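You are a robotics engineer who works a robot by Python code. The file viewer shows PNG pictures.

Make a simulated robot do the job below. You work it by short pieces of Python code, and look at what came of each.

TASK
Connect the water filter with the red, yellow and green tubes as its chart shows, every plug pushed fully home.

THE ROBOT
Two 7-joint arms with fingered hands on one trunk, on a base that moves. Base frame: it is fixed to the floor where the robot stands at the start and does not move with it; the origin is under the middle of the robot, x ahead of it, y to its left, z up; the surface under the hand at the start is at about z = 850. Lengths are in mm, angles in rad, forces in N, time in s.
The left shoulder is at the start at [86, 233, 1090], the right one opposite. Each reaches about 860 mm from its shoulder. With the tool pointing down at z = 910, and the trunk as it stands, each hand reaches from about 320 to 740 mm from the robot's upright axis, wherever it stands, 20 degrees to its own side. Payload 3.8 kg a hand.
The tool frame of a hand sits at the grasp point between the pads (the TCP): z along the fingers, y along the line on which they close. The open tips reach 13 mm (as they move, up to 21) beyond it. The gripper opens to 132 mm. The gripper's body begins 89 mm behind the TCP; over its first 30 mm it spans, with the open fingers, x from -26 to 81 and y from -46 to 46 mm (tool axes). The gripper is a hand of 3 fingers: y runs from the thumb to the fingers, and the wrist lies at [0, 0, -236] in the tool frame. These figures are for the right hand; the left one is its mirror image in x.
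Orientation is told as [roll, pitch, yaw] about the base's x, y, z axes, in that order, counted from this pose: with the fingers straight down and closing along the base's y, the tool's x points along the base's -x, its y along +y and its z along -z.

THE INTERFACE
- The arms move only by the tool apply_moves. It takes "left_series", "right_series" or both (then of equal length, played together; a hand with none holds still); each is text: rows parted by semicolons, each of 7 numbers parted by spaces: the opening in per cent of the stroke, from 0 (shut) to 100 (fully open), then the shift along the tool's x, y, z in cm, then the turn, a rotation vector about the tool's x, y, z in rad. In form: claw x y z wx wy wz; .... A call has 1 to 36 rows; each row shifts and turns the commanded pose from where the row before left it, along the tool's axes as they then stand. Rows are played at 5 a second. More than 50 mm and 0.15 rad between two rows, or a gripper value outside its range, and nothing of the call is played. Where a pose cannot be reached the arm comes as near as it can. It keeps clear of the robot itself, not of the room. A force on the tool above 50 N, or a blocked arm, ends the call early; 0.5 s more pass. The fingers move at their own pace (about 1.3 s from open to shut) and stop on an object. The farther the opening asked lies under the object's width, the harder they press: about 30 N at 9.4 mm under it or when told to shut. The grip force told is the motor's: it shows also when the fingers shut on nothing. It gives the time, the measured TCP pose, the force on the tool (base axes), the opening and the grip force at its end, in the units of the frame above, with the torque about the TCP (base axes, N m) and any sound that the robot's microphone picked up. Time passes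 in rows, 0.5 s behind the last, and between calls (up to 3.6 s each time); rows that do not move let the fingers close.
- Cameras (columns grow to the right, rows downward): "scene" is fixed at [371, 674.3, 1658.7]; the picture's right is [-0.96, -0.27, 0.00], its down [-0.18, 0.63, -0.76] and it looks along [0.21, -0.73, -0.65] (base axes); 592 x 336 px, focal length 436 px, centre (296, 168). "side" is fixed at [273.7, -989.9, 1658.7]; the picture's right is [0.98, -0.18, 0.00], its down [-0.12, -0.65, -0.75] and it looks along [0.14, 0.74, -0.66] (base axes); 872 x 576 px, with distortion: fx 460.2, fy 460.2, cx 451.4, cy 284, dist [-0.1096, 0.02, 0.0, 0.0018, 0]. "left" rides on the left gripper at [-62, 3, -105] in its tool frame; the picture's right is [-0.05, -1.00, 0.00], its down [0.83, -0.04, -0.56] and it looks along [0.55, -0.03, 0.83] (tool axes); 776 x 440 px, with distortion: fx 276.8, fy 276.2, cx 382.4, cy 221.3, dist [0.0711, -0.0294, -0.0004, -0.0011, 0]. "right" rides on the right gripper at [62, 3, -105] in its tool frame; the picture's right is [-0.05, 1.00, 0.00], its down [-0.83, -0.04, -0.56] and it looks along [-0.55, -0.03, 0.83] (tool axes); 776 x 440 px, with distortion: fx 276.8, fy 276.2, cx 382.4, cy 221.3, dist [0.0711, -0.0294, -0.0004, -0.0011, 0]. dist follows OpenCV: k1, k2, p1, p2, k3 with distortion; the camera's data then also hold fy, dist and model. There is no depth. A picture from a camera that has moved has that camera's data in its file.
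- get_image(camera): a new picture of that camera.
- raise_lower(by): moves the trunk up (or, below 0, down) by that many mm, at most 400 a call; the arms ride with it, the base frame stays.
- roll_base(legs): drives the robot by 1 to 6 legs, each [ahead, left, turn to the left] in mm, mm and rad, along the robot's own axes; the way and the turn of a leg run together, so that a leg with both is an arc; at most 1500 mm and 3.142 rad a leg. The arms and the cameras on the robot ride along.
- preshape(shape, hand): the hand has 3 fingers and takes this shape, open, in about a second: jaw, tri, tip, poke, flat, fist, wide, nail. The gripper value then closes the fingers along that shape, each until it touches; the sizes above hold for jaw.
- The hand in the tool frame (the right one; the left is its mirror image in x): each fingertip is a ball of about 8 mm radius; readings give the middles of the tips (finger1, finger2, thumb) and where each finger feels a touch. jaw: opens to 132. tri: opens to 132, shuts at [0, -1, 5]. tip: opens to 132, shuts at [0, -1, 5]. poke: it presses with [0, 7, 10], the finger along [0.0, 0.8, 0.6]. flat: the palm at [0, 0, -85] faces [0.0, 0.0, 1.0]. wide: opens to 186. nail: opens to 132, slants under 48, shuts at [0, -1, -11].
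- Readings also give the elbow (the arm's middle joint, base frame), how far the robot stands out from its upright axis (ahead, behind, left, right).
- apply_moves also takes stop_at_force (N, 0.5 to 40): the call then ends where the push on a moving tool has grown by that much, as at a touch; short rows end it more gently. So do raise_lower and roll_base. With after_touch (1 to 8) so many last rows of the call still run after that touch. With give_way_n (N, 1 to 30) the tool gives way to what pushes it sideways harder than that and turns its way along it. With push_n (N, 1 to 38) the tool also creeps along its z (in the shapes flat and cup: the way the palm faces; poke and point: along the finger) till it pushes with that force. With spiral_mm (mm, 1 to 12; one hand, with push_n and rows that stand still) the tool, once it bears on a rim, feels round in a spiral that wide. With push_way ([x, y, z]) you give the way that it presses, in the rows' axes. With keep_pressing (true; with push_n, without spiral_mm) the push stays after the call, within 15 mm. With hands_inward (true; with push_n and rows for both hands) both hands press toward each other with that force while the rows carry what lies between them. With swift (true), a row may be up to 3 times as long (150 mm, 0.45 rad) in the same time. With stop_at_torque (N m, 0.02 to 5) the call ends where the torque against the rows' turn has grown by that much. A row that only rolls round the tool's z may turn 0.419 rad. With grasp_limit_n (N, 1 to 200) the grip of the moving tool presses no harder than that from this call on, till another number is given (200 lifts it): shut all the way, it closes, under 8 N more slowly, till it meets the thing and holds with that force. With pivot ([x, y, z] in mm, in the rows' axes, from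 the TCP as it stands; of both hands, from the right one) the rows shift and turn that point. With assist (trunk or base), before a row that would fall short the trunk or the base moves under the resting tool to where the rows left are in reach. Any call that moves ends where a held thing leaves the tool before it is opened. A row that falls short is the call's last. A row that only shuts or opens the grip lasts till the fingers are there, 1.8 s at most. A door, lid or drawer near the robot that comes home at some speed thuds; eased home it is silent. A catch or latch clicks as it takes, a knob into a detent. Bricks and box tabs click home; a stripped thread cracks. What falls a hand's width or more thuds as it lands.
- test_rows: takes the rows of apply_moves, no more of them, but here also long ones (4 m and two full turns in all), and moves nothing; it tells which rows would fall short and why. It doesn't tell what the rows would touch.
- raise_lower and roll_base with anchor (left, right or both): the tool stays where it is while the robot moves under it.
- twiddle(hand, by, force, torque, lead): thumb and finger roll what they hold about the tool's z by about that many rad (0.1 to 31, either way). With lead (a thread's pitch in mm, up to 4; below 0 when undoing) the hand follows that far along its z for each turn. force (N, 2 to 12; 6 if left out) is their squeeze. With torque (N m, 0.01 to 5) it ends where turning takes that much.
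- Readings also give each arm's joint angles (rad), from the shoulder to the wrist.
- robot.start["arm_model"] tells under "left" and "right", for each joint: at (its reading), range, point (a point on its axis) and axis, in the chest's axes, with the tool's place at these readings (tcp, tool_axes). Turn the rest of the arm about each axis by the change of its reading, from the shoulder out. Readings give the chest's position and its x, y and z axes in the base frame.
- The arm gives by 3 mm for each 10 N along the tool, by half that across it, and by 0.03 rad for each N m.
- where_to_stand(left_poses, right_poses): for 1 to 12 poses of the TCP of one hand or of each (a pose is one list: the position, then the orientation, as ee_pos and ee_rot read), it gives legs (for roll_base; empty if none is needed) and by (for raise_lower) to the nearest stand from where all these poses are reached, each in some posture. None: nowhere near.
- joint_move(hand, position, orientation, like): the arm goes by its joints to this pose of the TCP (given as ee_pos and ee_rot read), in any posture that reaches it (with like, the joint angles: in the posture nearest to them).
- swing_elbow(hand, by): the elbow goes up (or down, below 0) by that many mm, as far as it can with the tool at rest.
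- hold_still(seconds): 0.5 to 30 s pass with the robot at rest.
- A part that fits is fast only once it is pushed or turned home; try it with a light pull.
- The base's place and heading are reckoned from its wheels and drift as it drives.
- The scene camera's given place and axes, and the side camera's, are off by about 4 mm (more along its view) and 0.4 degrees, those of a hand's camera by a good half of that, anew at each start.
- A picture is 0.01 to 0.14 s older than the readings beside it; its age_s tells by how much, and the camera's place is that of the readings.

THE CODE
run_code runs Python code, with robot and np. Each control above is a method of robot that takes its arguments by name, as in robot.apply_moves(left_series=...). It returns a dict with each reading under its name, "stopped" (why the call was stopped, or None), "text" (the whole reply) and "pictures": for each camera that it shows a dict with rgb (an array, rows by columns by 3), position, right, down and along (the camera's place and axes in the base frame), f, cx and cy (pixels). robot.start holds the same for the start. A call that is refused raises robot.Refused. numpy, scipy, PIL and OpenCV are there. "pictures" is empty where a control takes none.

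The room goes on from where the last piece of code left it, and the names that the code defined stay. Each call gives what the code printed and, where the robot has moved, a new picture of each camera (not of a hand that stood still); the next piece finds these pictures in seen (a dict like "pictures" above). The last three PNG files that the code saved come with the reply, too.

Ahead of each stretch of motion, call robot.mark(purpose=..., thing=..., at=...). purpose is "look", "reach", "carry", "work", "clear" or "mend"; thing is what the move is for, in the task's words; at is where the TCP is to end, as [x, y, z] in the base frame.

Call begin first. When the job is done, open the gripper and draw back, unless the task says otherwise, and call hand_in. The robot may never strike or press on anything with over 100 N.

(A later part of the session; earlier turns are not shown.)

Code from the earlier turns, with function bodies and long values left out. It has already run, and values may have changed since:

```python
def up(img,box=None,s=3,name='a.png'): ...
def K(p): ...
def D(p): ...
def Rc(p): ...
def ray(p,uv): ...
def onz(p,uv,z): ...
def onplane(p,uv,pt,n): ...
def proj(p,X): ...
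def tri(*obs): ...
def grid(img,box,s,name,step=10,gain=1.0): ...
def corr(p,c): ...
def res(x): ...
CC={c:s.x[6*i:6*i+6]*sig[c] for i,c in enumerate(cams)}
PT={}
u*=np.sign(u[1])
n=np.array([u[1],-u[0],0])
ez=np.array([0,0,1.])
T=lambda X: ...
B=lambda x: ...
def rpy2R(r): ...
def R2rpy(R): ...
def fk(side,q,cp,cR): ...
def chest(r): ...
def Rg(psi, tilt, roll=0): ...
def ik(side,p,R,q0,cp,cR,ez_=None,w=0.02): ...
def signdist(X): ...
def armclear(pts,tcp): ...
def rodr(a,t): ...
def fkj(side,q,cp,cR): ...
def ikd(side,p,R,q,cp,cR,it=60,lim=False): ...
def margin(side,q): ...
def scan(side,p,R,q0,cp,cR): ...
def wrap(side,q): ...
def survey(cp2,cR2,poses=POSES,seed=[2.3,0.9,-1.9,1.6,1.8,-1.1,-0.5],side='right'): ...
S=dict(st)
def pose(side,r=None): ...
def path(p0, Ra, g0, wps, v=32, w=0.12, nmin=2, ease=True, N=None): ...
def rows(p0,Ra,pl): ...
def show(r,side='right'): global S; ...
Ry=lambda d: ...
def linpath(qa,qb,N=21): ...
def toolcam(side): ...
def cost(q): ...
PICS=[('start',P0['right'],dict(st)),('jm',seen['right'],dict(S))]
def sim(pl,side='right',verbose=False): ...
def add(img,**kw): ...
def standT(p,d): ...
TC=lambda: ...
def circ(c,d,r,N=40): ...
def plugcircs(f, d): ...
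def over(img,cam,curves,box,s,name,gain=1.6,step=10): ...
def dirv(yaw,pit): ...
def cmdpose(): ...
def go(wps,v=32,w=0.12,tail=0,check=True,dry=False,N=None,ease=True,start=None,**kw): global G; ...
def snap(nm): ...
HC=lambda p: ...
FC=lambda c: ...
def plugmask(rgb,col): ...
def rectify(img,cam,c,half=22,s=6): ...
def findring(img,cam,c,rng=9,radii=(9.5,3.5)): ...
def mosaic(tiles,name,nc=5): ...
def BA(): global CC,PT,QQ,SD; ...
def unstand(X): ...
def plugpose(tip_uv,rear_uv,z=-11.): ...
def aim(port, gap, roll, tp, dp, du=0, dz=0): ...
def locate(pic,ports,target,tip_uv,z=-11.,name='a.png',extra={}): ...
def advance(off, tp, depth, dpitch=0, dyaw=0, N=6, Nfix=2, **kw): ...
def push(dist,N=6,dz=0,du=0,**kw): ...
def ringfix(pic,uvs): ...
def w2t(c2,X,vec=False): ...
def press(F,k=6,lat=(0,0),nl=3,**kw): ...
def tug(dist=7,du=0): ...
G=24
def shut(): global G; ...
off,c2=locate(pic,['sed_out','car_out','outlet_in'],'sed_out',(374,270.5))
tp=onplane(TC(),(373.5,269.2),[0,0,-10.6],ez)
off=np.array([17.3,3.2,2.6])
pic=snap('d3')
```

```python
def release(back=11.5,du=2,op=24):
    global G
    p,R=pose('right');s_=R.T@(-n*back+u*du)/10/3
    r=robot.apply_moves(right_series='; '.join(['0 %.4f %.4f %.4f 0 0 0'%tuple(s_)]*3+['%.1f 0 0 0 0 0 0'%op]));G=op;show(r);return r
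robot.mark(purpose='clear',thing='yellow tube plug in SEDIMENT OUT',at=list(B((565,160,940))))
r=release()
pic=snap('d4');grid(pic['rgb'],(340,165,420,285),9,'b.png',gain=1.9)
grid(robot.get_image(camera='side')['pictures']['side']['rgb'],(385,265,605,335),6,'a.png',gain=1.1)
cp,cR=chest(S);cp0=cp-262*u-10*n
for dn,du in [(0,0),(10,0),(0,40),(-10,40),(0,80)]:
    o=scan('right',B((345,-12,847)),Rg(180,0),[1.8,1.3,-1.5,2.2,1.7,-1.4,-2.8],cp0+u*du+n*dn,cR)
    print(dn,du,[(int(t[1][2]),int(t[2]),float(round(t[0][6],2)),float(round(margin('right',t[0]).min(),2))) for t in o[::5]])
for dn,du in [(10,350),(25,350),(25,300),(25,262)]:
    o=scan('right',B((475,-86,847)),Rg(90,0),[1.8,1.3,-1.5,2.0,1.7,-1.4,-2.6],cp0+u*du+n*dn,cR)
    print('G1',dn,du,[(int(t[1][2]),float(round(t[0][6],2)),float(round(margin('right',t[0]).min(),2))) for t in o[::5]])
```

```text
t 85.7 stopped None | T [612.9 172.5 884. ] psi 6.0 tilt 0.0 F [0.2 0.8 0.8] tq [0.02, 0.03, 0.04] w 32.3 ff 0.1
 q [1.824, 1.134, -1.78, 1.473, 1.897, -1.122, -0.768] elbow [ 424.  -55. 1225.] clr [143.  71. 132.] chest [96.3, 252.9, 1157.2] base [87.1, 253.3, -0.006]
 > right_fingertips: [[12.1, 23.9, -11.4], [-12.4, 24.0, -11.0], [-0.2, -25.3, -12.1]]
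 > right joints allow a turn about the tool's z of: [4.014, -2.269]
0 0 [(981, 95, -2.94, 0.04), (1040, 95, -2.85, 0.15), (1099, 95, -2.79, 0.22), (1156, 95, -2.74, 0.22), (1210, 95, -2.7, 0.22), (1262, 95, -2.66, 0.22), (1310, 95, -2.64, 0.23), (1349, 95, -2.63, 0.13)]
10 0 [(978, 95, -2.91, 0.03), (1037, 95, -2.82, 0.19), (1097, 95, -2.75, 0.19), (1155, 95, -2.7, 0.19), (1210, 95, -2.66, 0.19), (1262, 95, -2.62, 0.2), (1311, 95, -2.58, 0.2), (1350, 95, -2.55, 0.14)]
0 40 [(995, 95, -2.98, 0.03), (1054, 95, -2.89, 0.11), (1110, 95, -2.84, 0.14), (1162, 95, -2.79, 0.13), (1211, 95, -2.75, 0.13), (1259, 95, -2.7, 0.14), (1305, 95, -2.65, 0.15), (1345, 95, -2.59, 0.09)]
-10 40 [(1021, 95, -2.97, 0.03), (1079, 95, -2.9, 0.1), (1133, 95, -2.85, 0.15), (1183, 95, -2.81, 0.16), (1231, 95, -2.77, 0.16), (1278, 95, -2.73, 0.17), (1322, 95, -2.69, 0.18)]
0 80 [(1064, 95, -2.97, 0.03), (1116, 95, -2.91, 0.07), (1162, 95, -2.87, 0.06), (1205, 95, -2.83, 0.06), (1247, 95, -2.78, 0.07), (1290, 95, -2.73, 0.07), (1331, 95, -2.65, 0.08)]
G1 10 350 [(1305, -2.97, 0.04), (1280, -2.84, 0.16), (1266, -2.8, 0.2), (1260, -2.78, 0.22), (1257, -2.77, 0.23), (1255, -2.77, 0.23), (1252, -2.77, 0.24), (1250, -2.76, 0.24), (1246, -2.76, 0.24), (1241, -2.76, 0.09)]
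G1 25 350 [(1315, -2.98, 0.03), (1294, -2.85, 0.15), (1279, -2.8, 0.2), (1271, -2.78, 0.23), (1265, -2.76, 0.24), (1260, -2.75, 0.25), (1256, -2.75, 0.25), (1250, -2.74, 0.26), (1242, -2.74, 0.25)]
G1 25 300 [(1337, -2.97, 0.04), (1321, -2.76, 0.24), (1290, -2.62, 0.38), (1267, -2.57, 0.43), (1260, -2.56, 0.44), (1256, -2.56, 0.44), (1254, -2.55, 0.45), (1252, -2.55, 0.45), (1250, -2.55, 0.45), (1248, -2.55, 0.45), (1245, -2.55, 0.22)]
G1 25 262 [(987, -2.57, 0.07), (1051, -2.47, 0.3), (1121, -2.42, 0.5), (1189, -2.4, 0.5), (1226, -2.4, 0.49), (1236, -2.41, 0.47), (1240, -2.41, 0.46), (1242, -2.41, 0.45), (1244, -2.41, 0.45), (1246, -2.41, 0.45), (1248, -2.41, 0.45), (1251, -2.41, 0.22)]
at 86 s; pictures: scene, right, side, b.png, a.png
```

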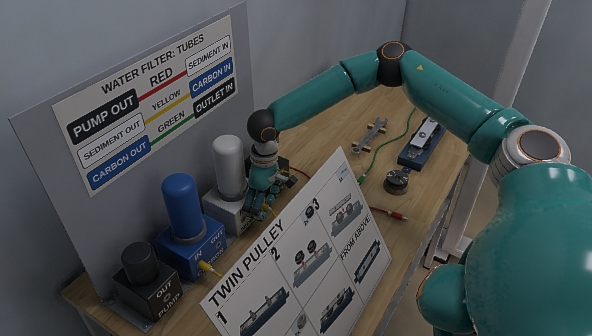

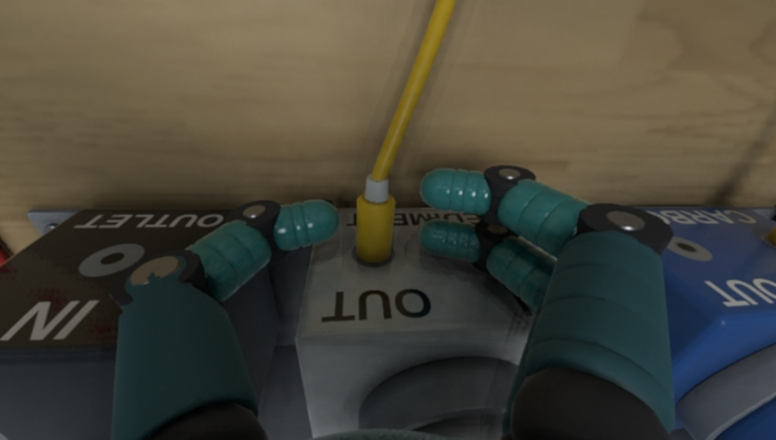

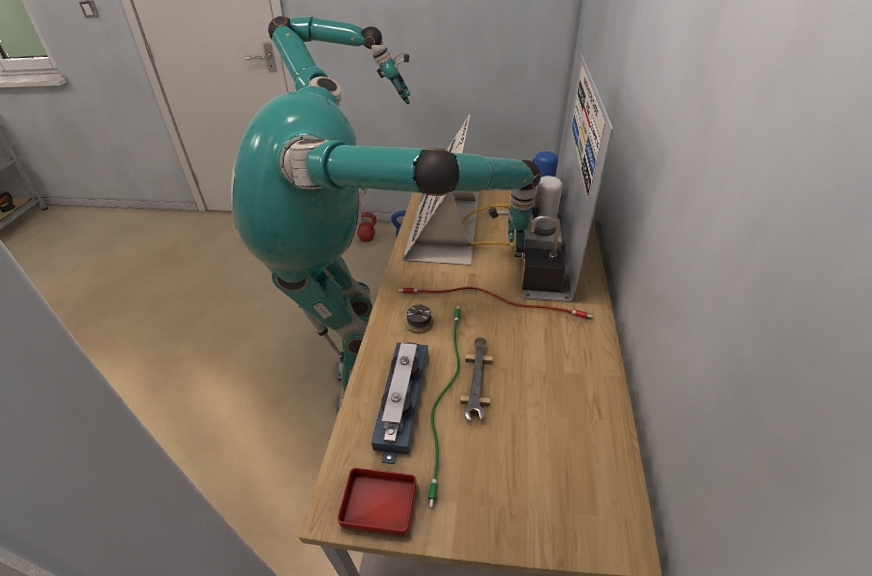

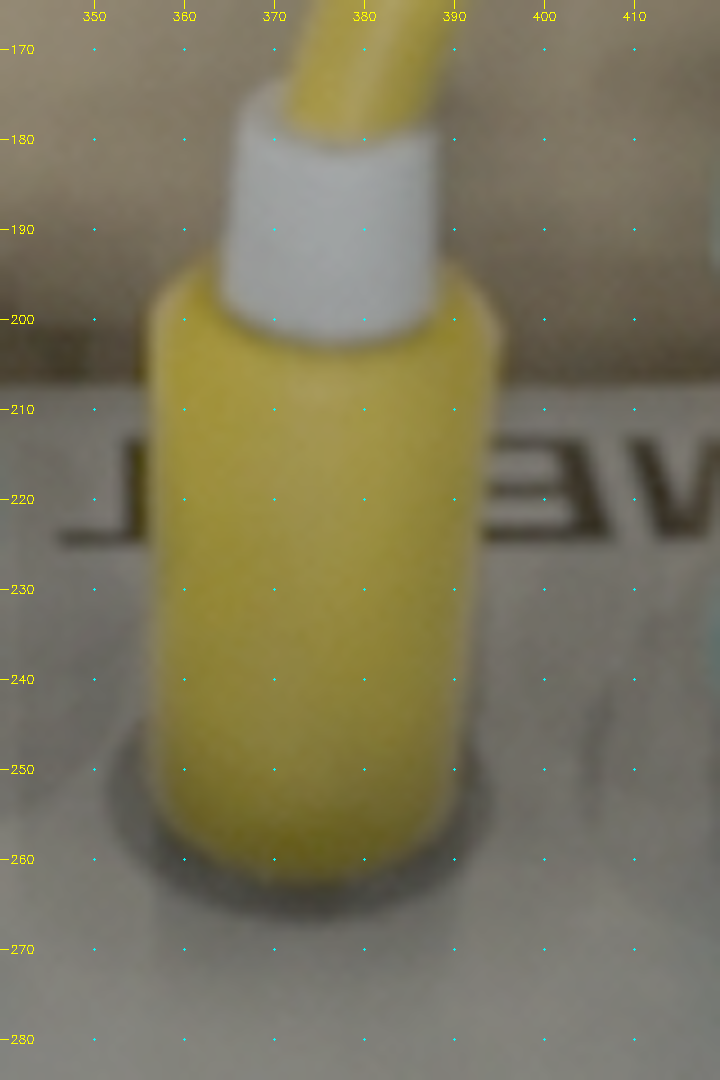

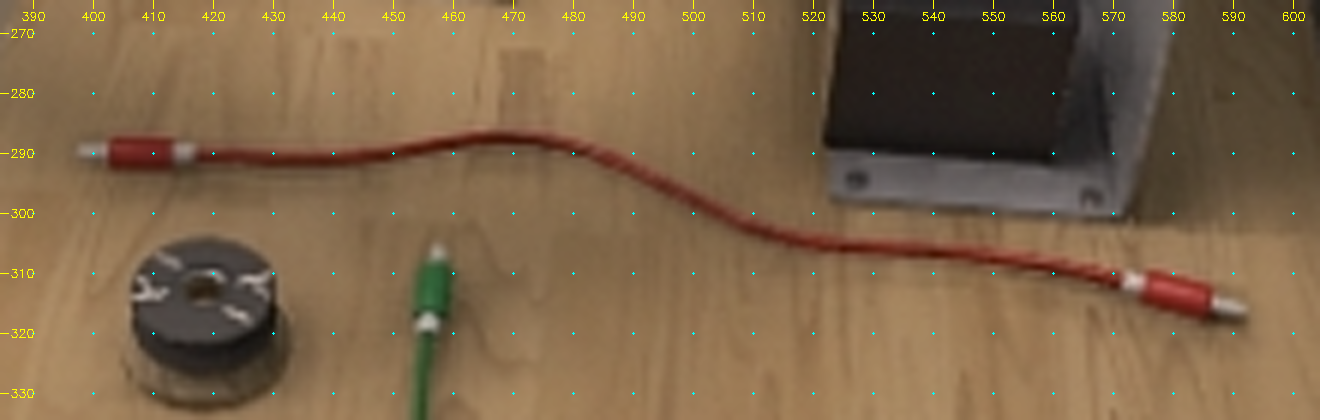

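```python
t=onz(FC('side'),(398.5,289.6),857.5);b=onz(FC('side'),(413.2,289.8),857.5);print(T(t),T(b))
p,R=pose('right')
r=go([(p-7*n+ez*16,R,24),(B((585,165,932)),Rg(16,0,2),22),(B((548,140,940)),Rg(60,0),18.5)],v=18,w=0.13)
robot.mark(purpose='reach',thing='red tube plug',at=list(b))
dsp=-10*n-232*u;hd=S['robot x, y, heading'][2];dsp=rodr(ez,-hd)@dsp
r=robot.roll_base(legs=[[float(dsp[0]),float(dsp[1]),0]]);show(r)
```

```text
[316.1  -11.51 857.5 ] [354.28  -7.95 857.5 ]
sim: rows 12 err 0.0 clr 64 margin 0.69 q [ 1.93  1.33 -1.74  1.82  1.8  -1.27 -1.51] elbow [ 396. -104. 1259.]
t 88.4 stopped None | T [548.9 139.5 939.6] psi 59.8 tilt 0.2 F [0.1 0.6 0.3] tq [0.01, -0.02, -0.01] w 25.0 ff 0.0
 q [1.909, 1.33, -1.731, 1.817, 1.798, -1.264, -1.508] elbow [ 395. -105. 1259.] clr [194.  64.  63.] chest [93.8, 253.5, 1157.6] base [87.1, 253.3, -0.006]
 > right_fingertips: [[12.1, 21.2, -11.2], [-12.2, 20.1, -11.1], [-0.6, -21.8, -11.2]]
 > right joints allow a turn about the tool's z of: [4.538, -1.396]
t 91.3 stopped None | T [536.6 -92.1 939.4] psi 59.5 tilt 0.2 F [ 0.2 -0.  -0.4] tq [-0.01, -0.02, -0.02] w 25.6 ff 0.2
 q [1.911, 1.328, -1.731, 1.815, 1.798, -1.265, -1.506] elbow [ 381. -335. 1258.] clr [372. 198. 193.] chest [18.0, 35.6, 1157.1] base [14.1, 39.1, -0.005]
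 > right_fingertips: [[12.1, 21.2, -11.2], [-12.2, 20.1, -11.1], [-0.6, -21.8, -11.2]]
at 91 s; pictures: scene, right, left, side
```

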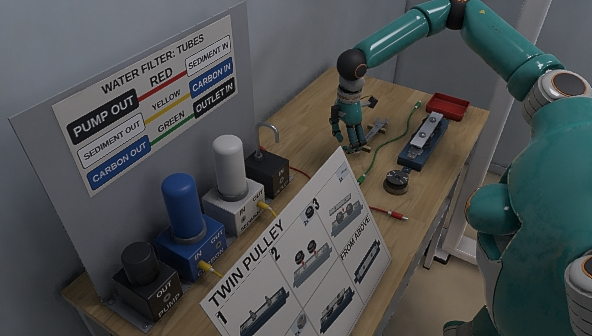

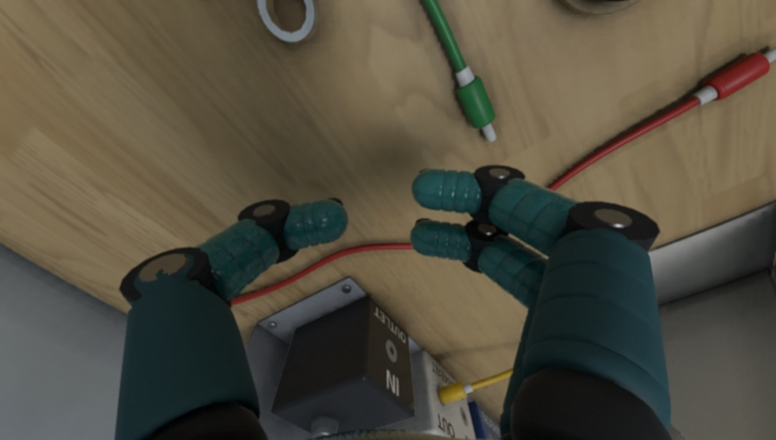

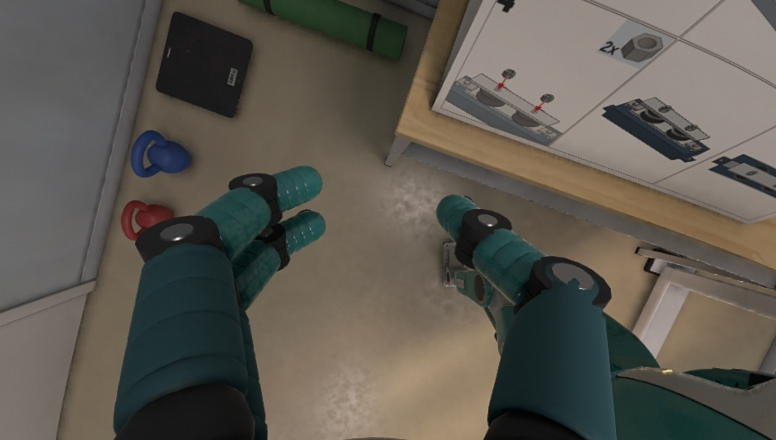

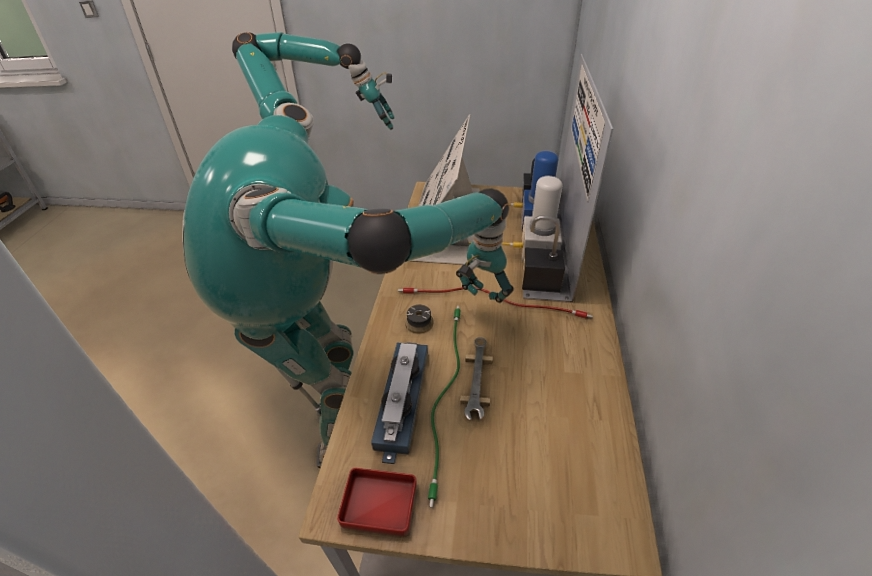

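```python
PICS.append(('r0',seen['right'],dict(S)))
cam=corr(seen['right'],CC['right']);print(T(onz(cam,(708,94),858)),T(onz(cam,(489.5,138),857.5)),T(PT['G1tip']))
wps=[(B((400,-28,915)),Rg(150,0),18.5),(B((346,-9,872)),Rg(184,0),18.5)]
p,R=pose('right');pl=path(p,R,G,wps,v=25,w=0.135);print(robot.test_rows(right_series=rows(p,R,pl))['text'])
r=go(wps,v=25,w=0.135)
```

```text
[356.03  -6.64 858.  ] [474.02 -54.39 857.5 ] [474.67 -53.11 856.35]
every row is in reach
right fingertips at the last pose, as now bent (base frame): [[336.0, -134.0, 883.0], [313.0, -127.0, 883.0], [334.0, -89.0, 884.0]]
sim: rows 19 err 0.0 clr 93 margin 0.14 q [ 1.83  1.09 -1.72  2.37  1.46 -1.18 -2.83] elbow [ 419. -274. 1225.]
t 95.6 stopped None | T [347.   -9.7 873.5] psi -175.8 tilt -0.1 F [0.3 0.6 0.1] tq [-0.02, 0.01, 0.01] w 25.6 ff 0.1
 q [1.81, 1.098, -1.707, 2.365, 1.45, -1.185, -2.847] elbow [ 419. -274. 1225.] clr [339. 114.  94.] chest [17.6, 35.9, 1157.6] base [14.0, 39.0, -0.005]
 > right_fingertips: [[12.1, 21.2, -11.2], [-12.2, 20.1, -11.1], [-0.6, -21.8, -11.2]]
 > right joints allow a turn about the tool's z of: [5.76, -0.175]
at 96 s; pictures: scene, right, side
```

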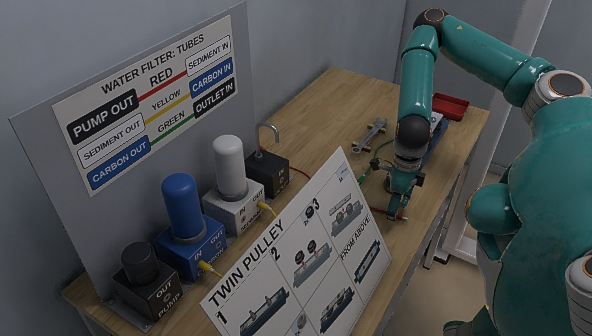

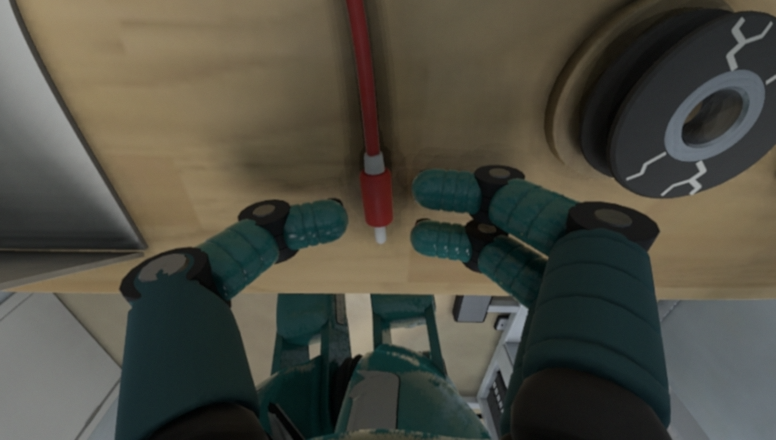

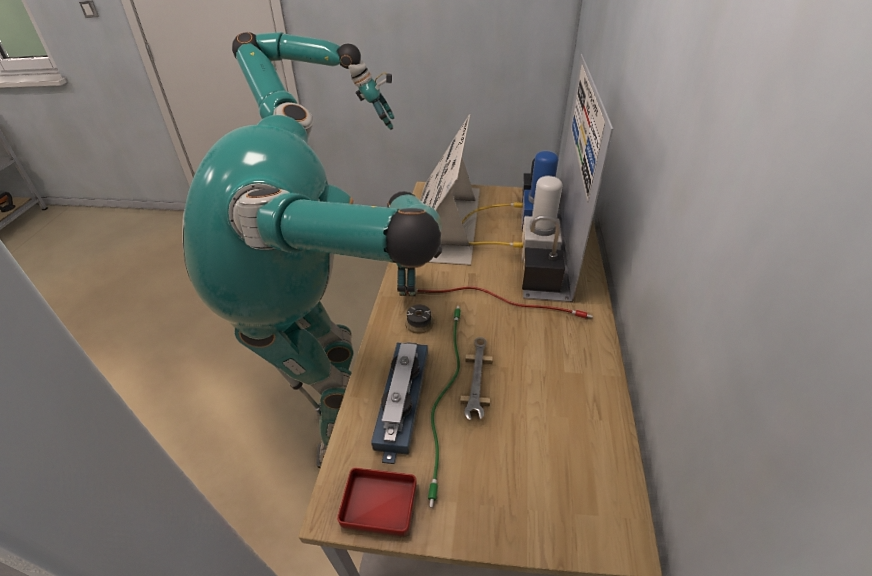

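```python
pic=seen['right'];PICS.append(('r1',pic,dict(S)))
XREF=onplane(TC(),(380,201),[0,0,-15.2],ez);print(XREF)
grid(pic['rgb'],(340,135,420,255),9,'a.png',gain=1.8)
```

```text
[  9.83   0.58 -15.2 ]
at 96 s; pictures: a.png
```

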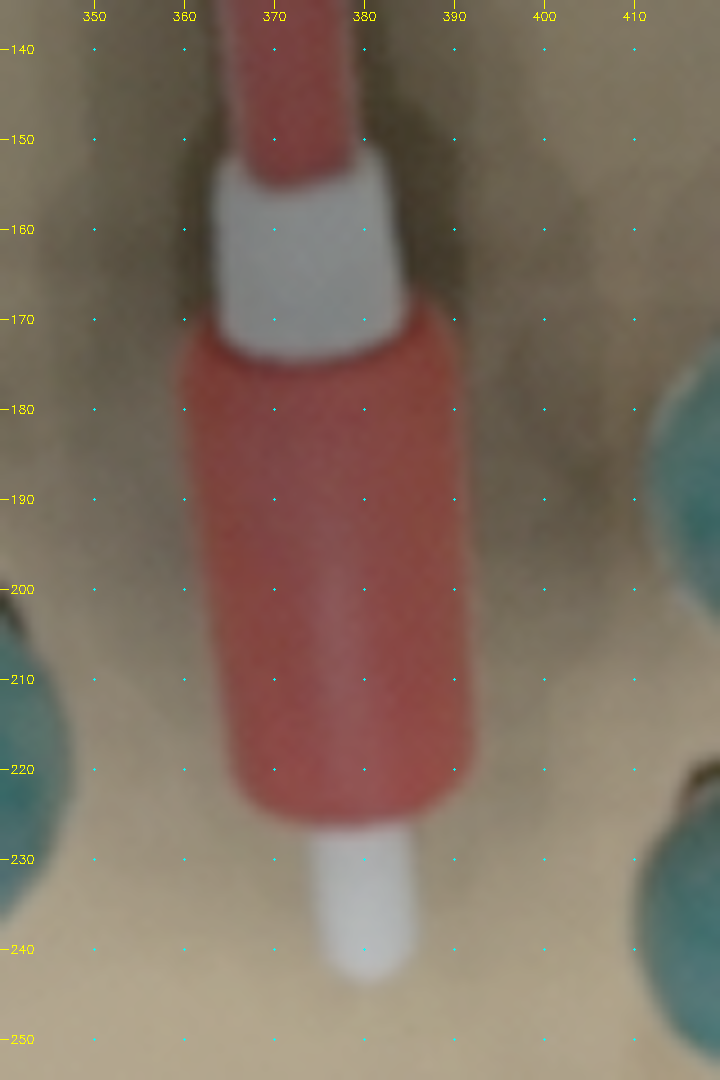

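```python
def graspat(pic,col_uv,tip_uv,xr=9.6):
    # measured relative to the hand, so that pose-reading noise cancels
    p,R=pose('right');q=dict(TC());q['position']=p+R@q['position']
    for k in ['right','down','along']:q[k]=R@q[k]
    b=onz(q,col_uv,862);t=onz(q,tip_uv,857.5);d=t-b;d[2]=0;L=np.linalg.norm(d);d/=L
    psi=np.degrees(np.arctan2(d@u,d@n));g=b+d*xr;Rq=Rg(psi,0);g=g+Rq[:,1]*0.8;g[2]=847;print('psi',psi.round(1),'L',L.round(1),'g',T(g));return g,Rq
def setdown(g,Rq):
    r=go([(g+ez*10,Rq,18.5),(g+ez*2,Rq,18.5)],v=10,w=0.05,stop_at_force=4)
    r=robot.apply_moves(right_series='; '.join(['18.5 0 0 0 0 0 0']*3),push_n=2.5);show(r)
g,Rq=graspat(pic,(374.3,174.5),(380.2,238.3))
setdown(g,Rq)
pic=snap('r1g');grid(pic['rgb'],(300,140,480,290),7,'a.png',gain=1.8)
```

```text
psi -175.3 L 40.4 g [345.83  -8.52 847.  ]
sim: rows 5 err 0.0 clr 92 margin 0.15 q [ 1.77  1.06 -1.73  2.35  1.38 -1.17 -2.83] elbow [ 423. -270. 1208.]
t 97.1 stopped None | T [345.8  -7.7 847.7] psi -175.5 tilt 0.0 F [-0.9 -0.2  0.6] tq [-0.01, -0.04, -0.02] w 25.6 ff 0.1
 q [1.773, 1.059, -1.751, 2.342, 1.379, -1.152, -2.826] elbow [ 424. -267. 1211.] clr [330. 106.  90.] chest [18.2, 37.4, 1159.3] base [14.0, 39.0, -0.005]
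 > right_fingertips: [[12.1, 21.2, -11.2], [-12.2, 20.1, -11.1], [-0.6, -21.8, -11.2]]
 > right joints allow a turn about the tool's z of: [5.934, -0.175]
t 98.2 stopped None | T [345.8  -8.9 847.4] psi -175.5 tilt -0.1 F [-0.1 -0.7  2.2] tq [-0.04, -0.01, -0.02] w 25.2 ff 0.1
 q [1.772, 1.058, -1.752, 2.342, 1.375, -1.152, -2.824] elbow [ 420. -269. 1208.] clr [330. 106.  90.] chest [18.1, 37.5, 1159.3] base [14.0, 39.0, -0.005]
 > right_fingertips: [[11.9, 19.7, -11.3], [-12.2, 20.1, -11.1], [-0.6, -21.8, -11.2]]
 > right_touch: [[11.6, 17.4, -2.6], -, [0.5, -22.8, -3.4]]
 > right joints allow a turn about the tool's z of: [5.934, -0.175]
at 98 s; pictures: scene, right, side, a.png
```

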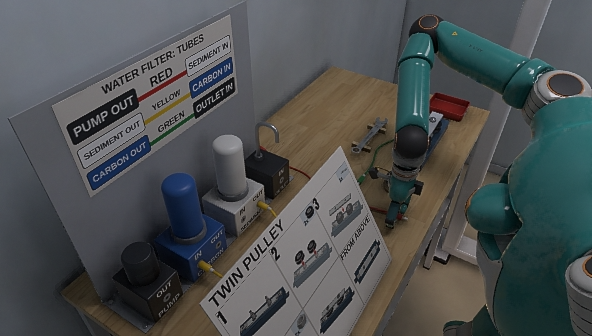

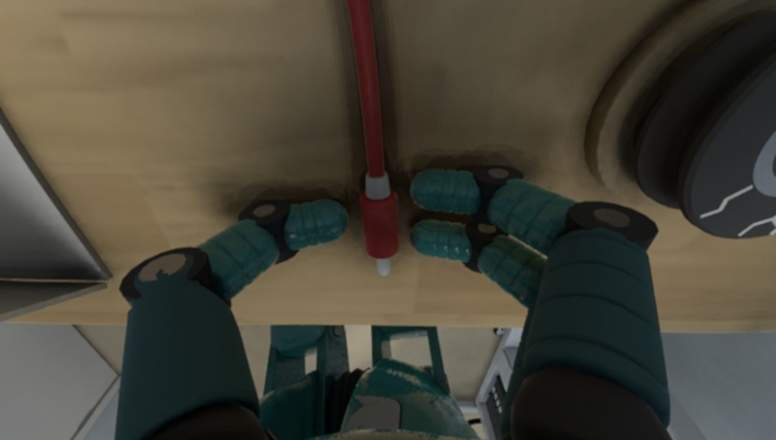

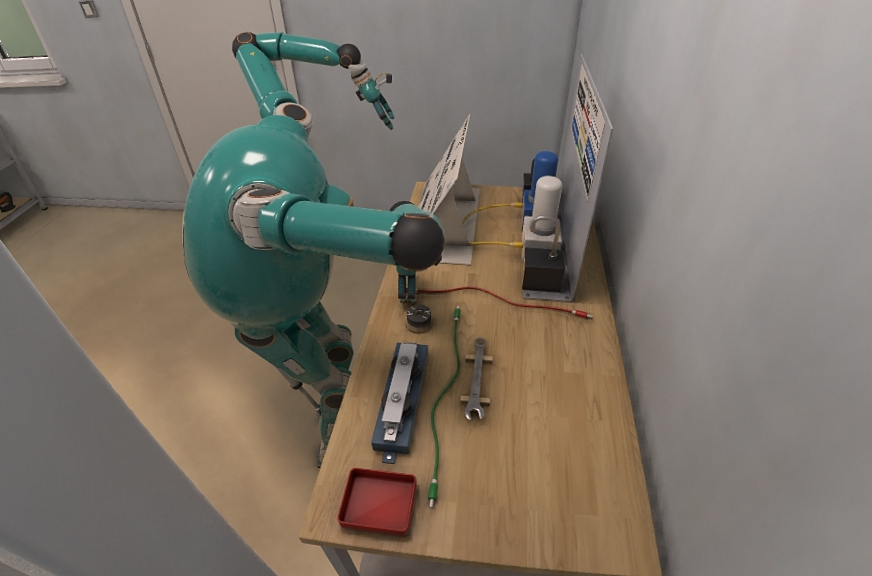

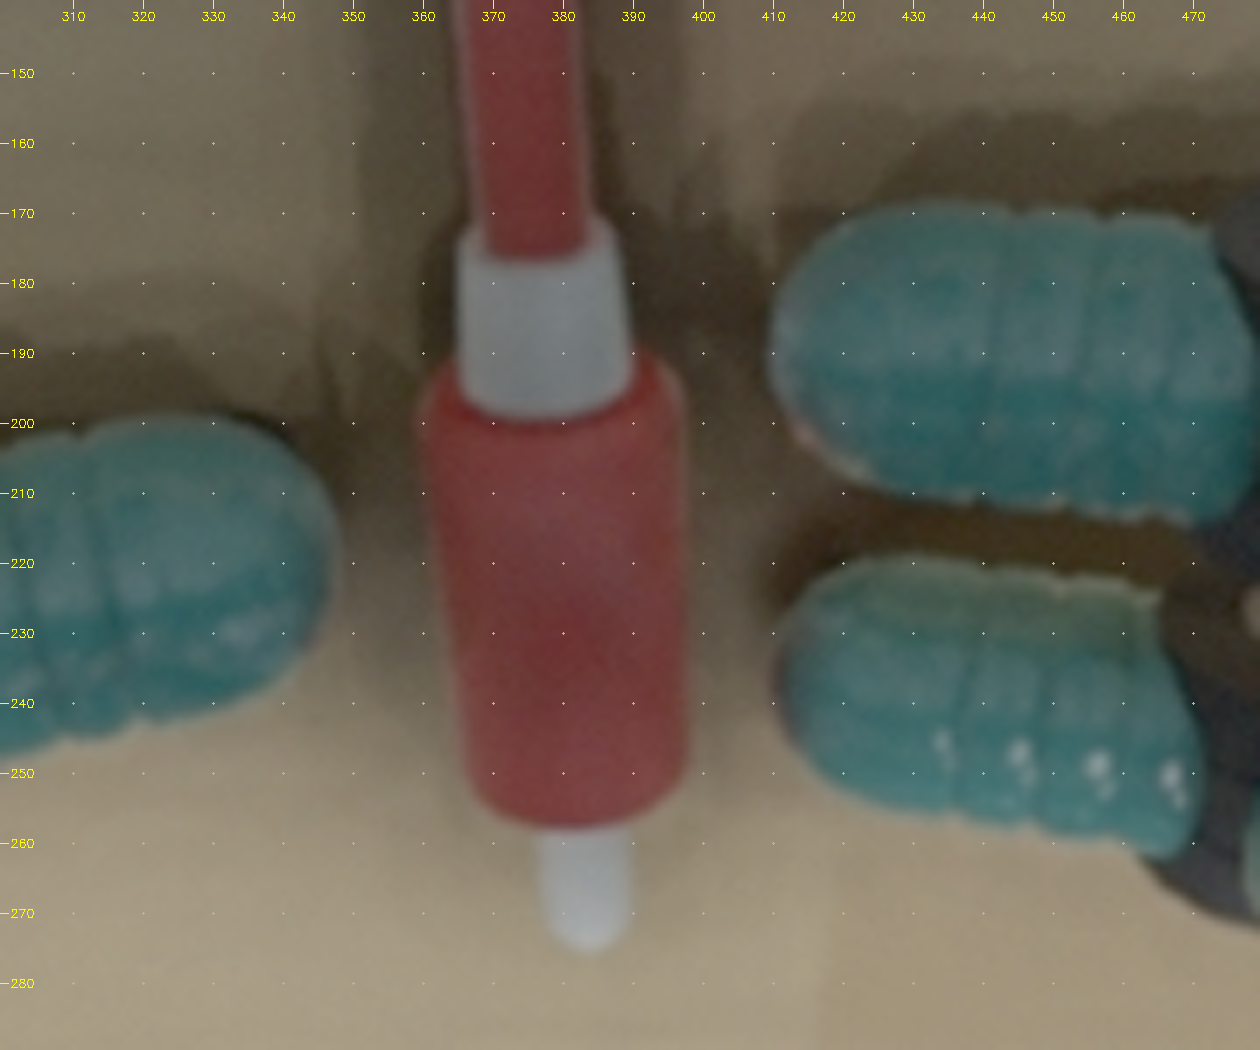

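```python
def shut(dx=0,dy=0):
    global G
    r=robot.apply_moves(right_series='0 %.3f %.3f 0 0 0 0; 0 0 0 0 0 0 0; 0 0 0 0 0 0 0'%(dx/10,dy/10),push_n=3,grasp_limit_n=5);G=0;show(r)
    return r
r=shut(1.2)
pic=snap('r1g2');grid(pic['rgb'],(300,140,480,290),7,'a.png',gain=1.8)
wps=[(B((349,-7,872)),Rg(182,0),0),(B((410,8,935)),Rg(145,0),0),(B((510,40,950)),Rg(100,0),0),(B((546,128,928)),Rg(50,0),0)]
pl=go(wps,v=22,w=0.12,dry=True)
```

```text
t 99.3 stopped None | T [346.5  -8.2 846.3] psi -175.5 tilt -0.1 F [-0.3  1.   2.5] tq [0.0, 0.02, 0.0] w 12.0 ff 5.1
 q [1.772, 1.059, -1.752, 2.339, 1.377, -1.152, -2.831] elbow [ 425. -268. 1209.] clr [331. 105.  90.] chest [18.0, 37.4, 1159.3] base [14.0, 39.0, -0.005]
 > right_fingertips: [[11.7, 11.6, -11.3], [-11.9, 12.5, -10.7], [0.1, -16.6, -12.2]]
 > right_touch: [[8.9, 7.9, -8.2], [-11.1, 10.9, -5.8], [0.3, -11.1, -7.6]]
 > right joints allow a turn about the tool's z of: [5.934, -0.175]
[347.  -8. 854.] 0 [ 1.78  1.07 -1.75  2.35  1.39 -1.16 -2.82] [ 422. -269. 1214.] 91
[349.  -7. 869.] 0 [ 1.81  1.09 -1.72  2.36  1.44 -1.17 -2.81] [ 419. -272. 1224.] 91
[353.  -6. 885.] 0 [ 1.84  1.11 -1.7   2.35  1.5  -1.19 -2.74] [ 417. -276. 1234.] 90
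[362.  -4. 899.] 0 [ 1.87  1.13 -1.68  2.33  1.56 -1.21 -2.67] [ 414. -279. 1242.] 88
[374.  -1. 912.] 0 [ 1.89  1.14 -1.66  2.29  1.61 -1.22 -2.61] [ 411. -281. 1249.] 85
[387.   2. 923.] 0 [ 1.91  1.14 -1.65  2.25  1.65 -1.24 -2.55] [ 410. -281. 1254.] 81
[400.   5. 931.] 0 [ 1.92  1.14 -1.64  2.2   1.69 -1.25 -2.48] [ 409. -280. 1257.] 77
[413.   9. 936.] 0 [ 1.93  1.14 -1.64  2.15  1.71 -1.26 -2.41] [ 410. -277. 1259.] 73
[427.  13. 939.] 0 [ 1.94  1.12 -1.64  2.09  1.73 -1.27 -2.34] [ 411. -273. 1260.] 69
[443.  18. 943.] 0 [ 1.94  1.11 -1.64  2.03  1.75 -1.28 -2.27] [ 413. -268. 1260.] 63
[460.  23. 945.] 0 [ 1.95  1.09 -1.64  1.96  1.77 -1.28 -2.21] [ 415. -262. 1260.] 59
[476.  29. 948.] 0 [ 1.95  1.06 -1.65  1.89  1.78 -1.29 -2.14] [ 417. -254. 1260.] 57
[491.  34. 949.] 0 [ 1.95  1.04 -1.65  1.82  1.8  -1.3  -2.07] [ 419. -247. 1259.] 59
[504.  38. 950.] 0 [ 1.95  1.02 -1.66  1.76  1.81 -1.3  -2.  ] [ 421. -240. 1258.] 62
[514.  42. 950.] 0 [ 1.96  1.   -1.66  1.71  1.82 -1.3  -1.92] [ 422. -234. 1258.] 65
[523.  48. 949.] 0 [ 1.96  0.97 -1.67  1.66  1.83 -1.3  -1.82] [ 424. -225. 1256.] 66
[530.  57. 948.] 0 [ 1.96  0.93 -1.68  1.61  1.84 -1.3  -1.73] [ 427. -214. 1255.] 66
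[536.  69. 945.] 0 [ 1.96  0.89 -1.68  1.55  1.85 -1.3  -1.63] [ 429. -201. 1253.] 65
[541.  82. 942.] 0 [ 1.96  0.85 -1.69  1.5   1.86 -1.3  -1.52] [ 430. -187. 1250.] 64
[544.  96. 938.] 0 [ 1.97  0.8  -1.7   1.44  1.87 -1.29 -1.42] [ 431. -171. 1247.] 62
[546. 111. 934.] 0 [ 1.97  0.75 -1.7   1.39  1.88 -1.29 -1.31] [ 432. -155. 1244.] 62
[546. 123. 930.] 0 [ 1.97  0.71 -1.71  1.35  1.89 -1.29 -1.22] [ 431. -143. 1241.] 62
[546. 128. 928.] 0 [ 1.97  0.69 -1.71  1.33  1.89 -1.28 -1.18] [ 431. -138. 1239.] 62
sim: rows 23 err 0.0 clr 57 margin 0.16 q [ 1.97  0.69 -1.71  1.33  1.89 -1.28 -1.18] elbow [ 431. -138. 1239.]
at 99 s; pictures: scene, right, side, a.png
```

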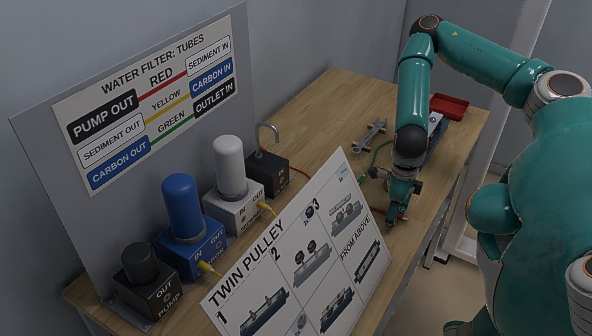

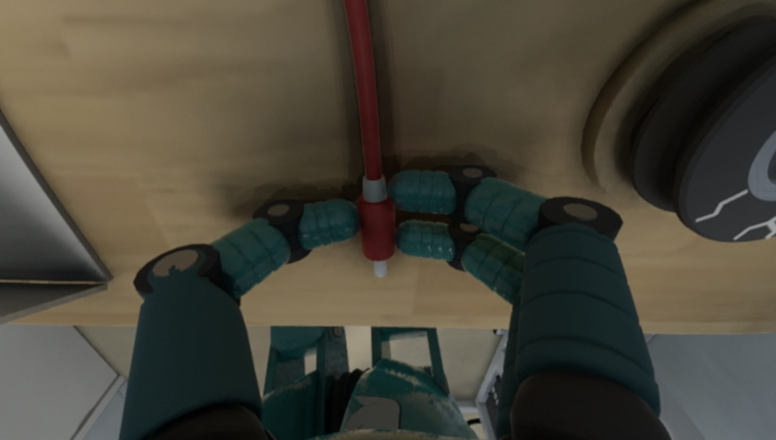

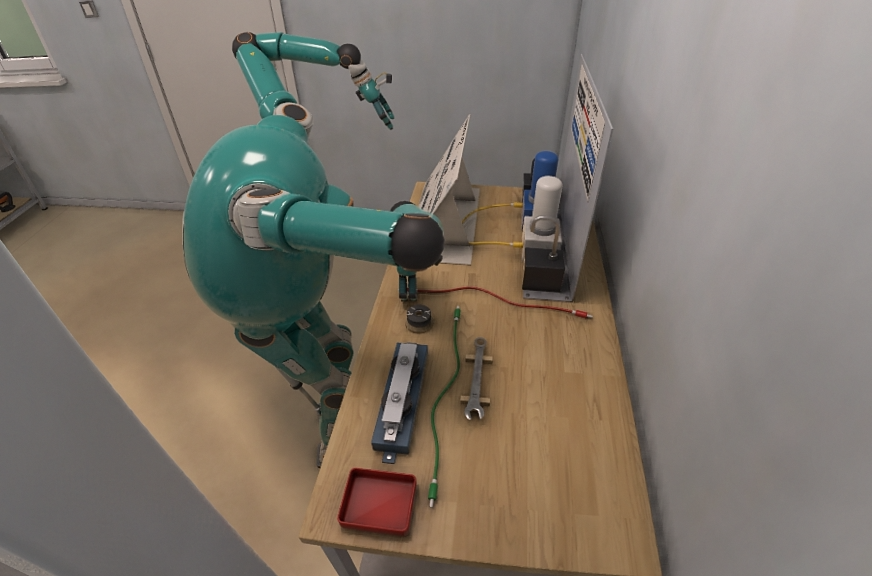

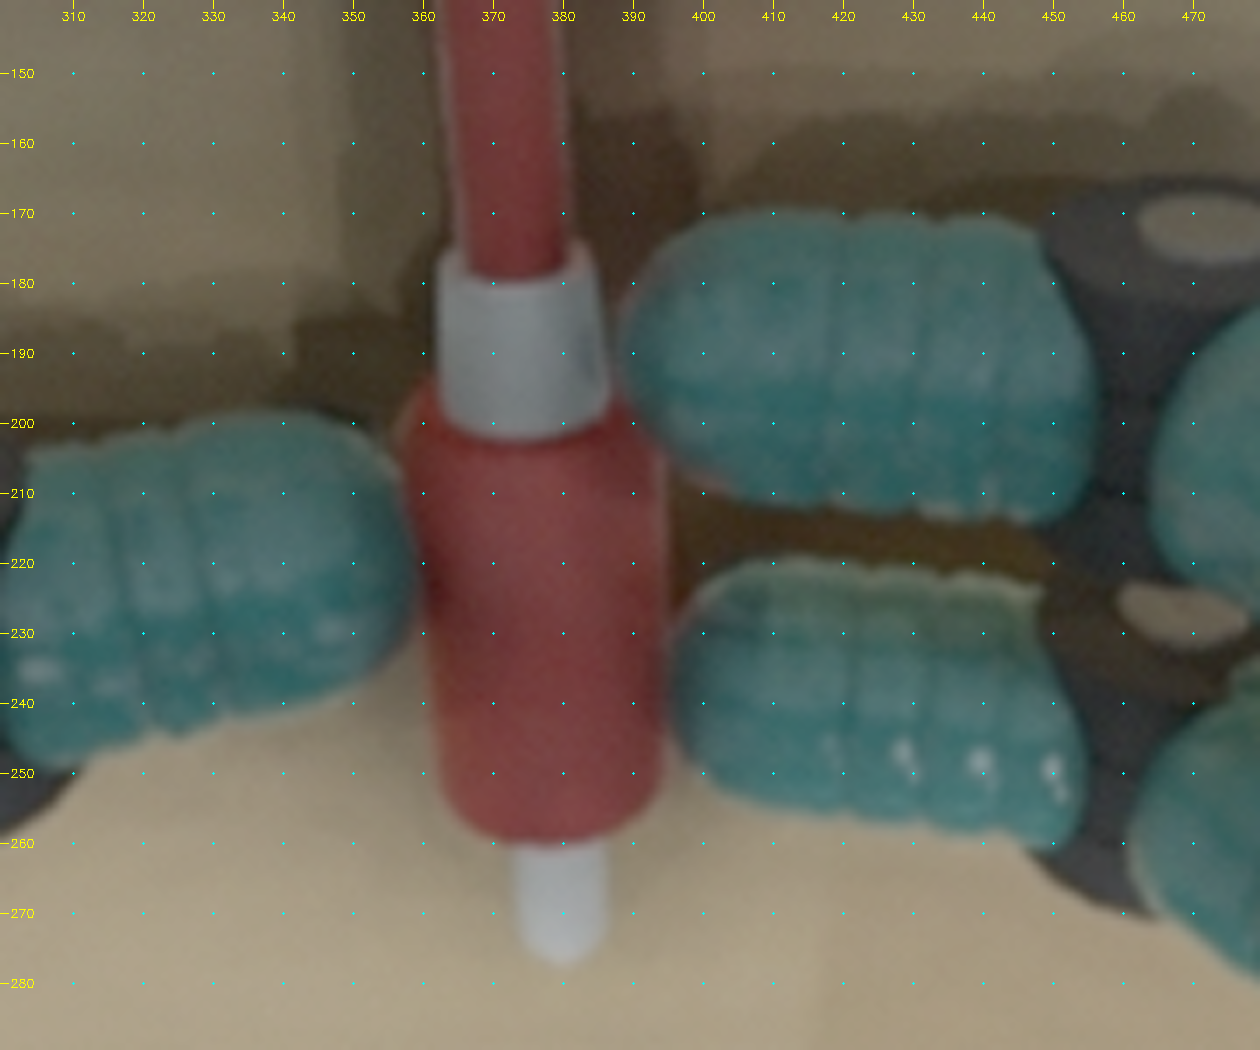

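```python
robot.mark(purpose='carry',thing='red tube plug to PUMP OUT',at=list(B((614,479,883))))
p,R=pose('right')
wps=[(B((348,-7,872)),Rg(182,0),0),(B((388,2,935)),Rg(145,0),0),(B((490,35,958)),Rg(100,0),0),(B((546,128,930)),Rg(52,0),0)]
pl=path(p,R,0,[(p,R,0)],N=1)+path(p,R,0,wps,v=22,w=0.12);c,e=sim(pl)
r=robot.apply_moves(right_series=rows(p,R,pl),grasp_limit_n=12);show(r)
```

```text
sim: rows 24 err 0.0 clr 55 margin 0.15 q [ 1.96  0.69 -1.7   1.33  1.89 -1.29 -1.22] elbow [ 431. -138. 1239.]
t 104.6 stopped None | T [545.6 128.4 928. ] psi 52.1 tilt 0.0 F [-0.9  0.5 -0.3] tq [0.02, -0.02, -0.01] w 8.8 ff 8.2
 q [1.969, 0.695, -1.696, 1.333, 1.887, -1.295, -1.216] elbow [ 433. -141. 1236.] clr [231.  64.  61.] chest [17.7, 37.1, 1157.3] base [14.0, 39.0, -0.005]
 > right_fingertips: [[11.8, 10.9, -11.2], [-11.4, 11.7, -9.5], [-0.2, -15.0, -12.0]]
 > right_touch: [[8.3, 6.1, -10.9], [-11.0, 6.2, -11.8], [0.2, -7.6, -10.6]]
 > right joints allow a turn about the tool's z of: [4.538, -1.745]
at 105 s; pictures: scene, right, side
```

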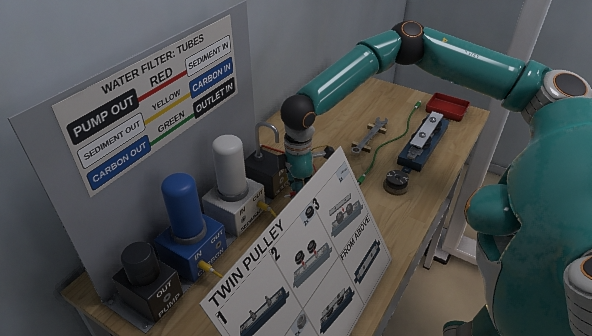

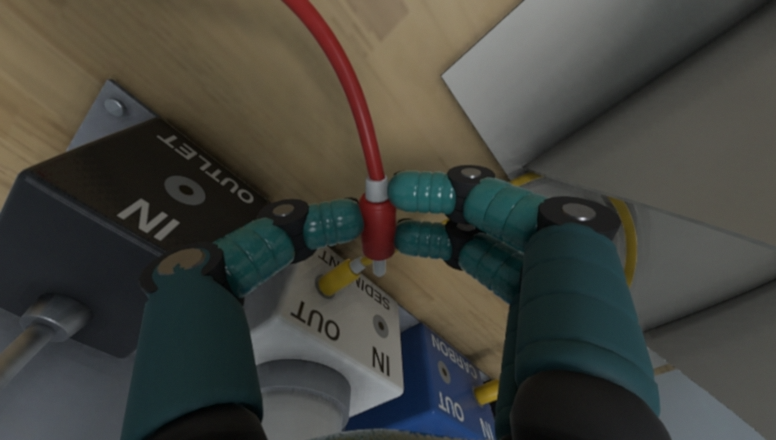

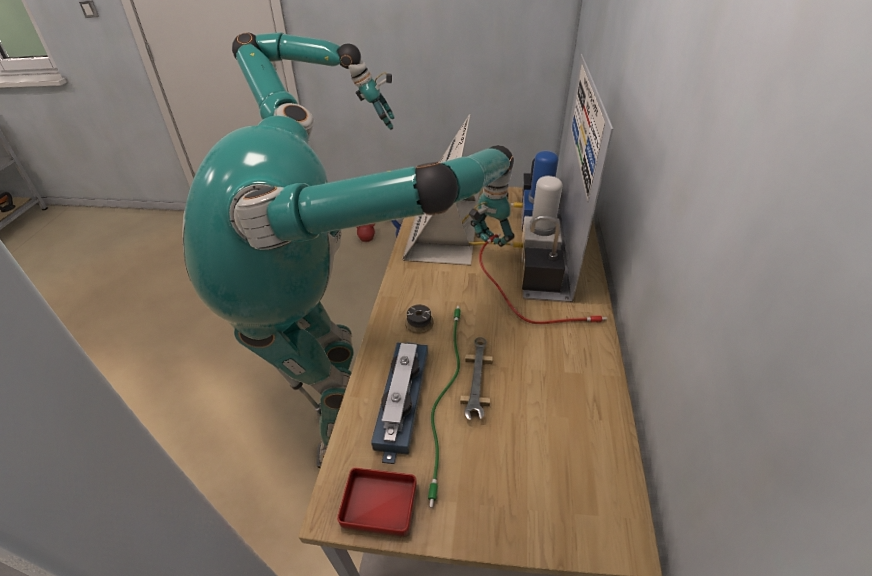

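```python
cp,cR=chest(S);cp2=cp+30*n+340*u
p,R=pose('right');q0=np.array(S['right_joint angles'])
for qq in [q0]+[t[0] for t in scan('right',p,R,q0,cp,cR) if 1270<t[1][2]<1282][:1]:
    q=qq.copy();pp_=p+30*n+340*u
    for a,b,g_ in path(pp_,R,0,[(B((585,479,884)),Rg(5,0),0),(B((614,479,884)),Rg(5,0),0)]):
        q,e=ikd('right',a,b,q,cp2,cR,lim=True)
    pts=fkj('right',q,cp2,cR)[2];print(q,T(pts[3]),armclear(pts,a))
```

```text
[ 1.91  0.56 -1.77  1.06  1.94 -1.25 -0.56] [ 460.27  236.97 1205.22] [ 33.23  34.72 128.98]
[ 2.04  0.51 -2.06  1.06  2.21 -1.11 -0.64] [ 450.18  257.52 1236.65] [ 63.43  52.37 128.98]
at 105 s; pictures: none, as the robot has not moved
```

```python
dsp=30*n+342*u;hd=S['robot x, y, heading'][2];dsp=rodr(ez,-hd)@dsp
r=robot.roll_base(legs=[[float(dsp[0]),float(dsp[1]),0]],stop_at_force=4);show(r)
```

```text
t 111.8 stopped None | T [578.8 464.7 927.9] psi 52.1 tilt 0.1 F [-0.6  0.5  0. ] tq [0.02, 0.0, 0.0] w 8.8 ff 8.4
 q [1.969, 0.696, -1.696, 1.333, 1.885, -1.295, -1.218] elbow [ 464.  197. 1232.] clr [60. 63. 95.] chest [148.0, 351.6, 1156.6] base [140.2, 353.6, -0.011]
 > right_fingertips: [[11.8, 10.9, -11.2], [-11.6, 12.3, -11.0], [-0.2, -15.0, -12.0]]
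 > right_touch: [[8.3, 6.3, -11.9], [-11.1, 5.6, -11.1], [-0.3, -7.5, -10.6]]
at 112 s; pictures: scene, right, left, side
```

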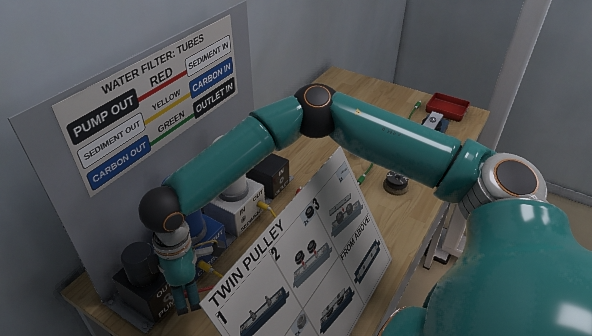

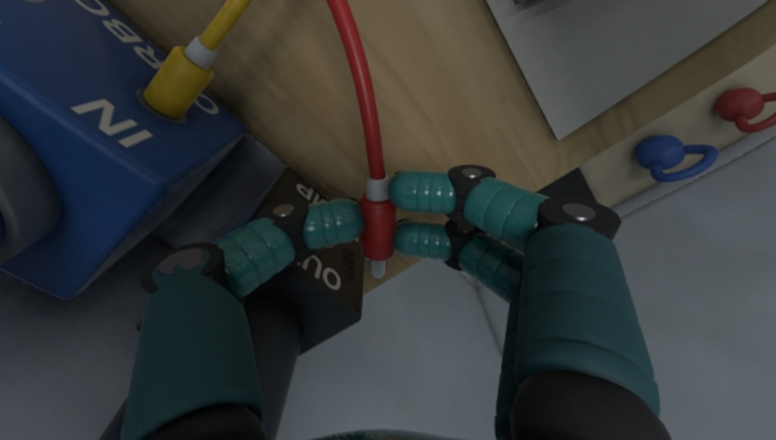

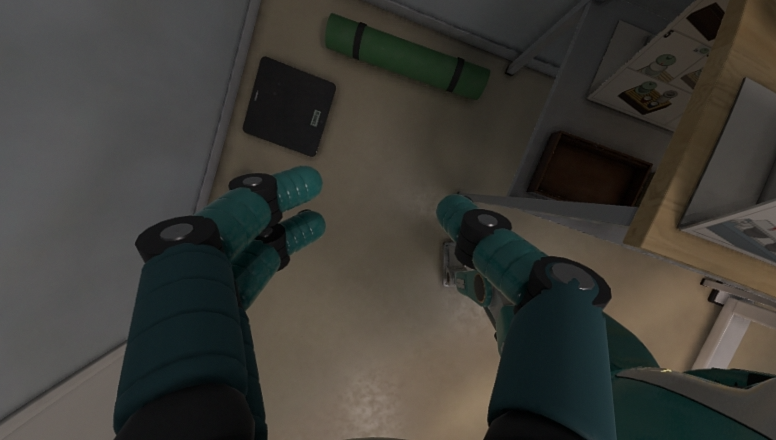

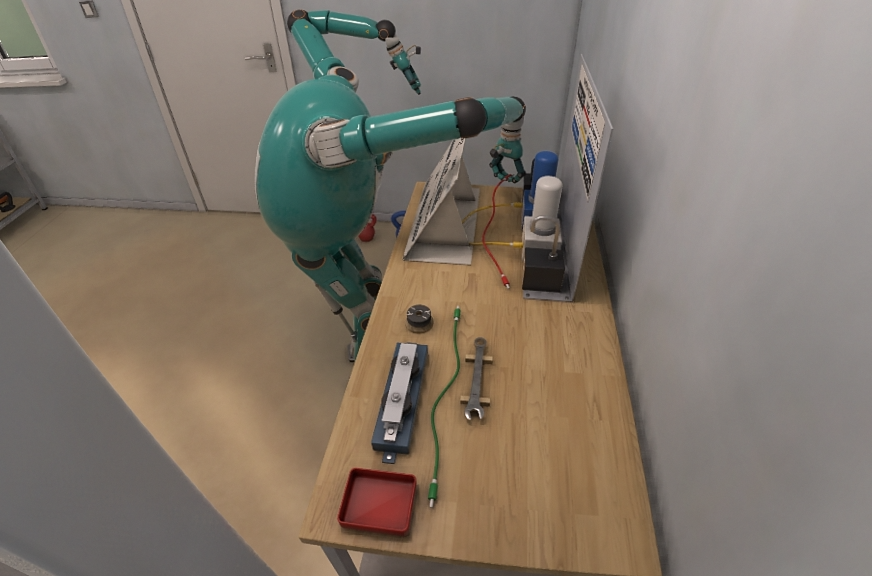

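```python
pic=seen['right'];PICS.append(('r2',pic,dict(S)))
uv,d,scr,kk,vis=findring(pic['rgb'],HC(pic),PT['car_in'],rng=7,radii=(9.5,));print(uv,d,scr,kk)
print(proj(HC(pic),[PT['car_top_fl'],PT['pump_top_fl'],PT['pump_top_fr'],PT['car_in']]))
c2=ringfix(pic,dict(car_in=uv))
over(pic['rgb'],c2,plugcircs(PT['car_in'],n)[2:]+[circ(PT['car_in'],n,9.5)],(120,25,230,135),9,'a.png',gain=1.9)
grid(pic['rgb'],(120,25,230,135),9,'b.png',gain=1.9)
grid(pic['rgb'],(140,160,430,340),5,'c.png',gain=2.0)
```

```text
[162.37 105.2 ] [-0.   -3.44 -0.9 ] 0.5845571050580027 3.325144817915622
[[168.14 190.15]
 [363.43 321.27]
 [245.29 240.01]
 [168.77 111.68]]
at 112 s; pictures: a.png, b.png, c.png
```

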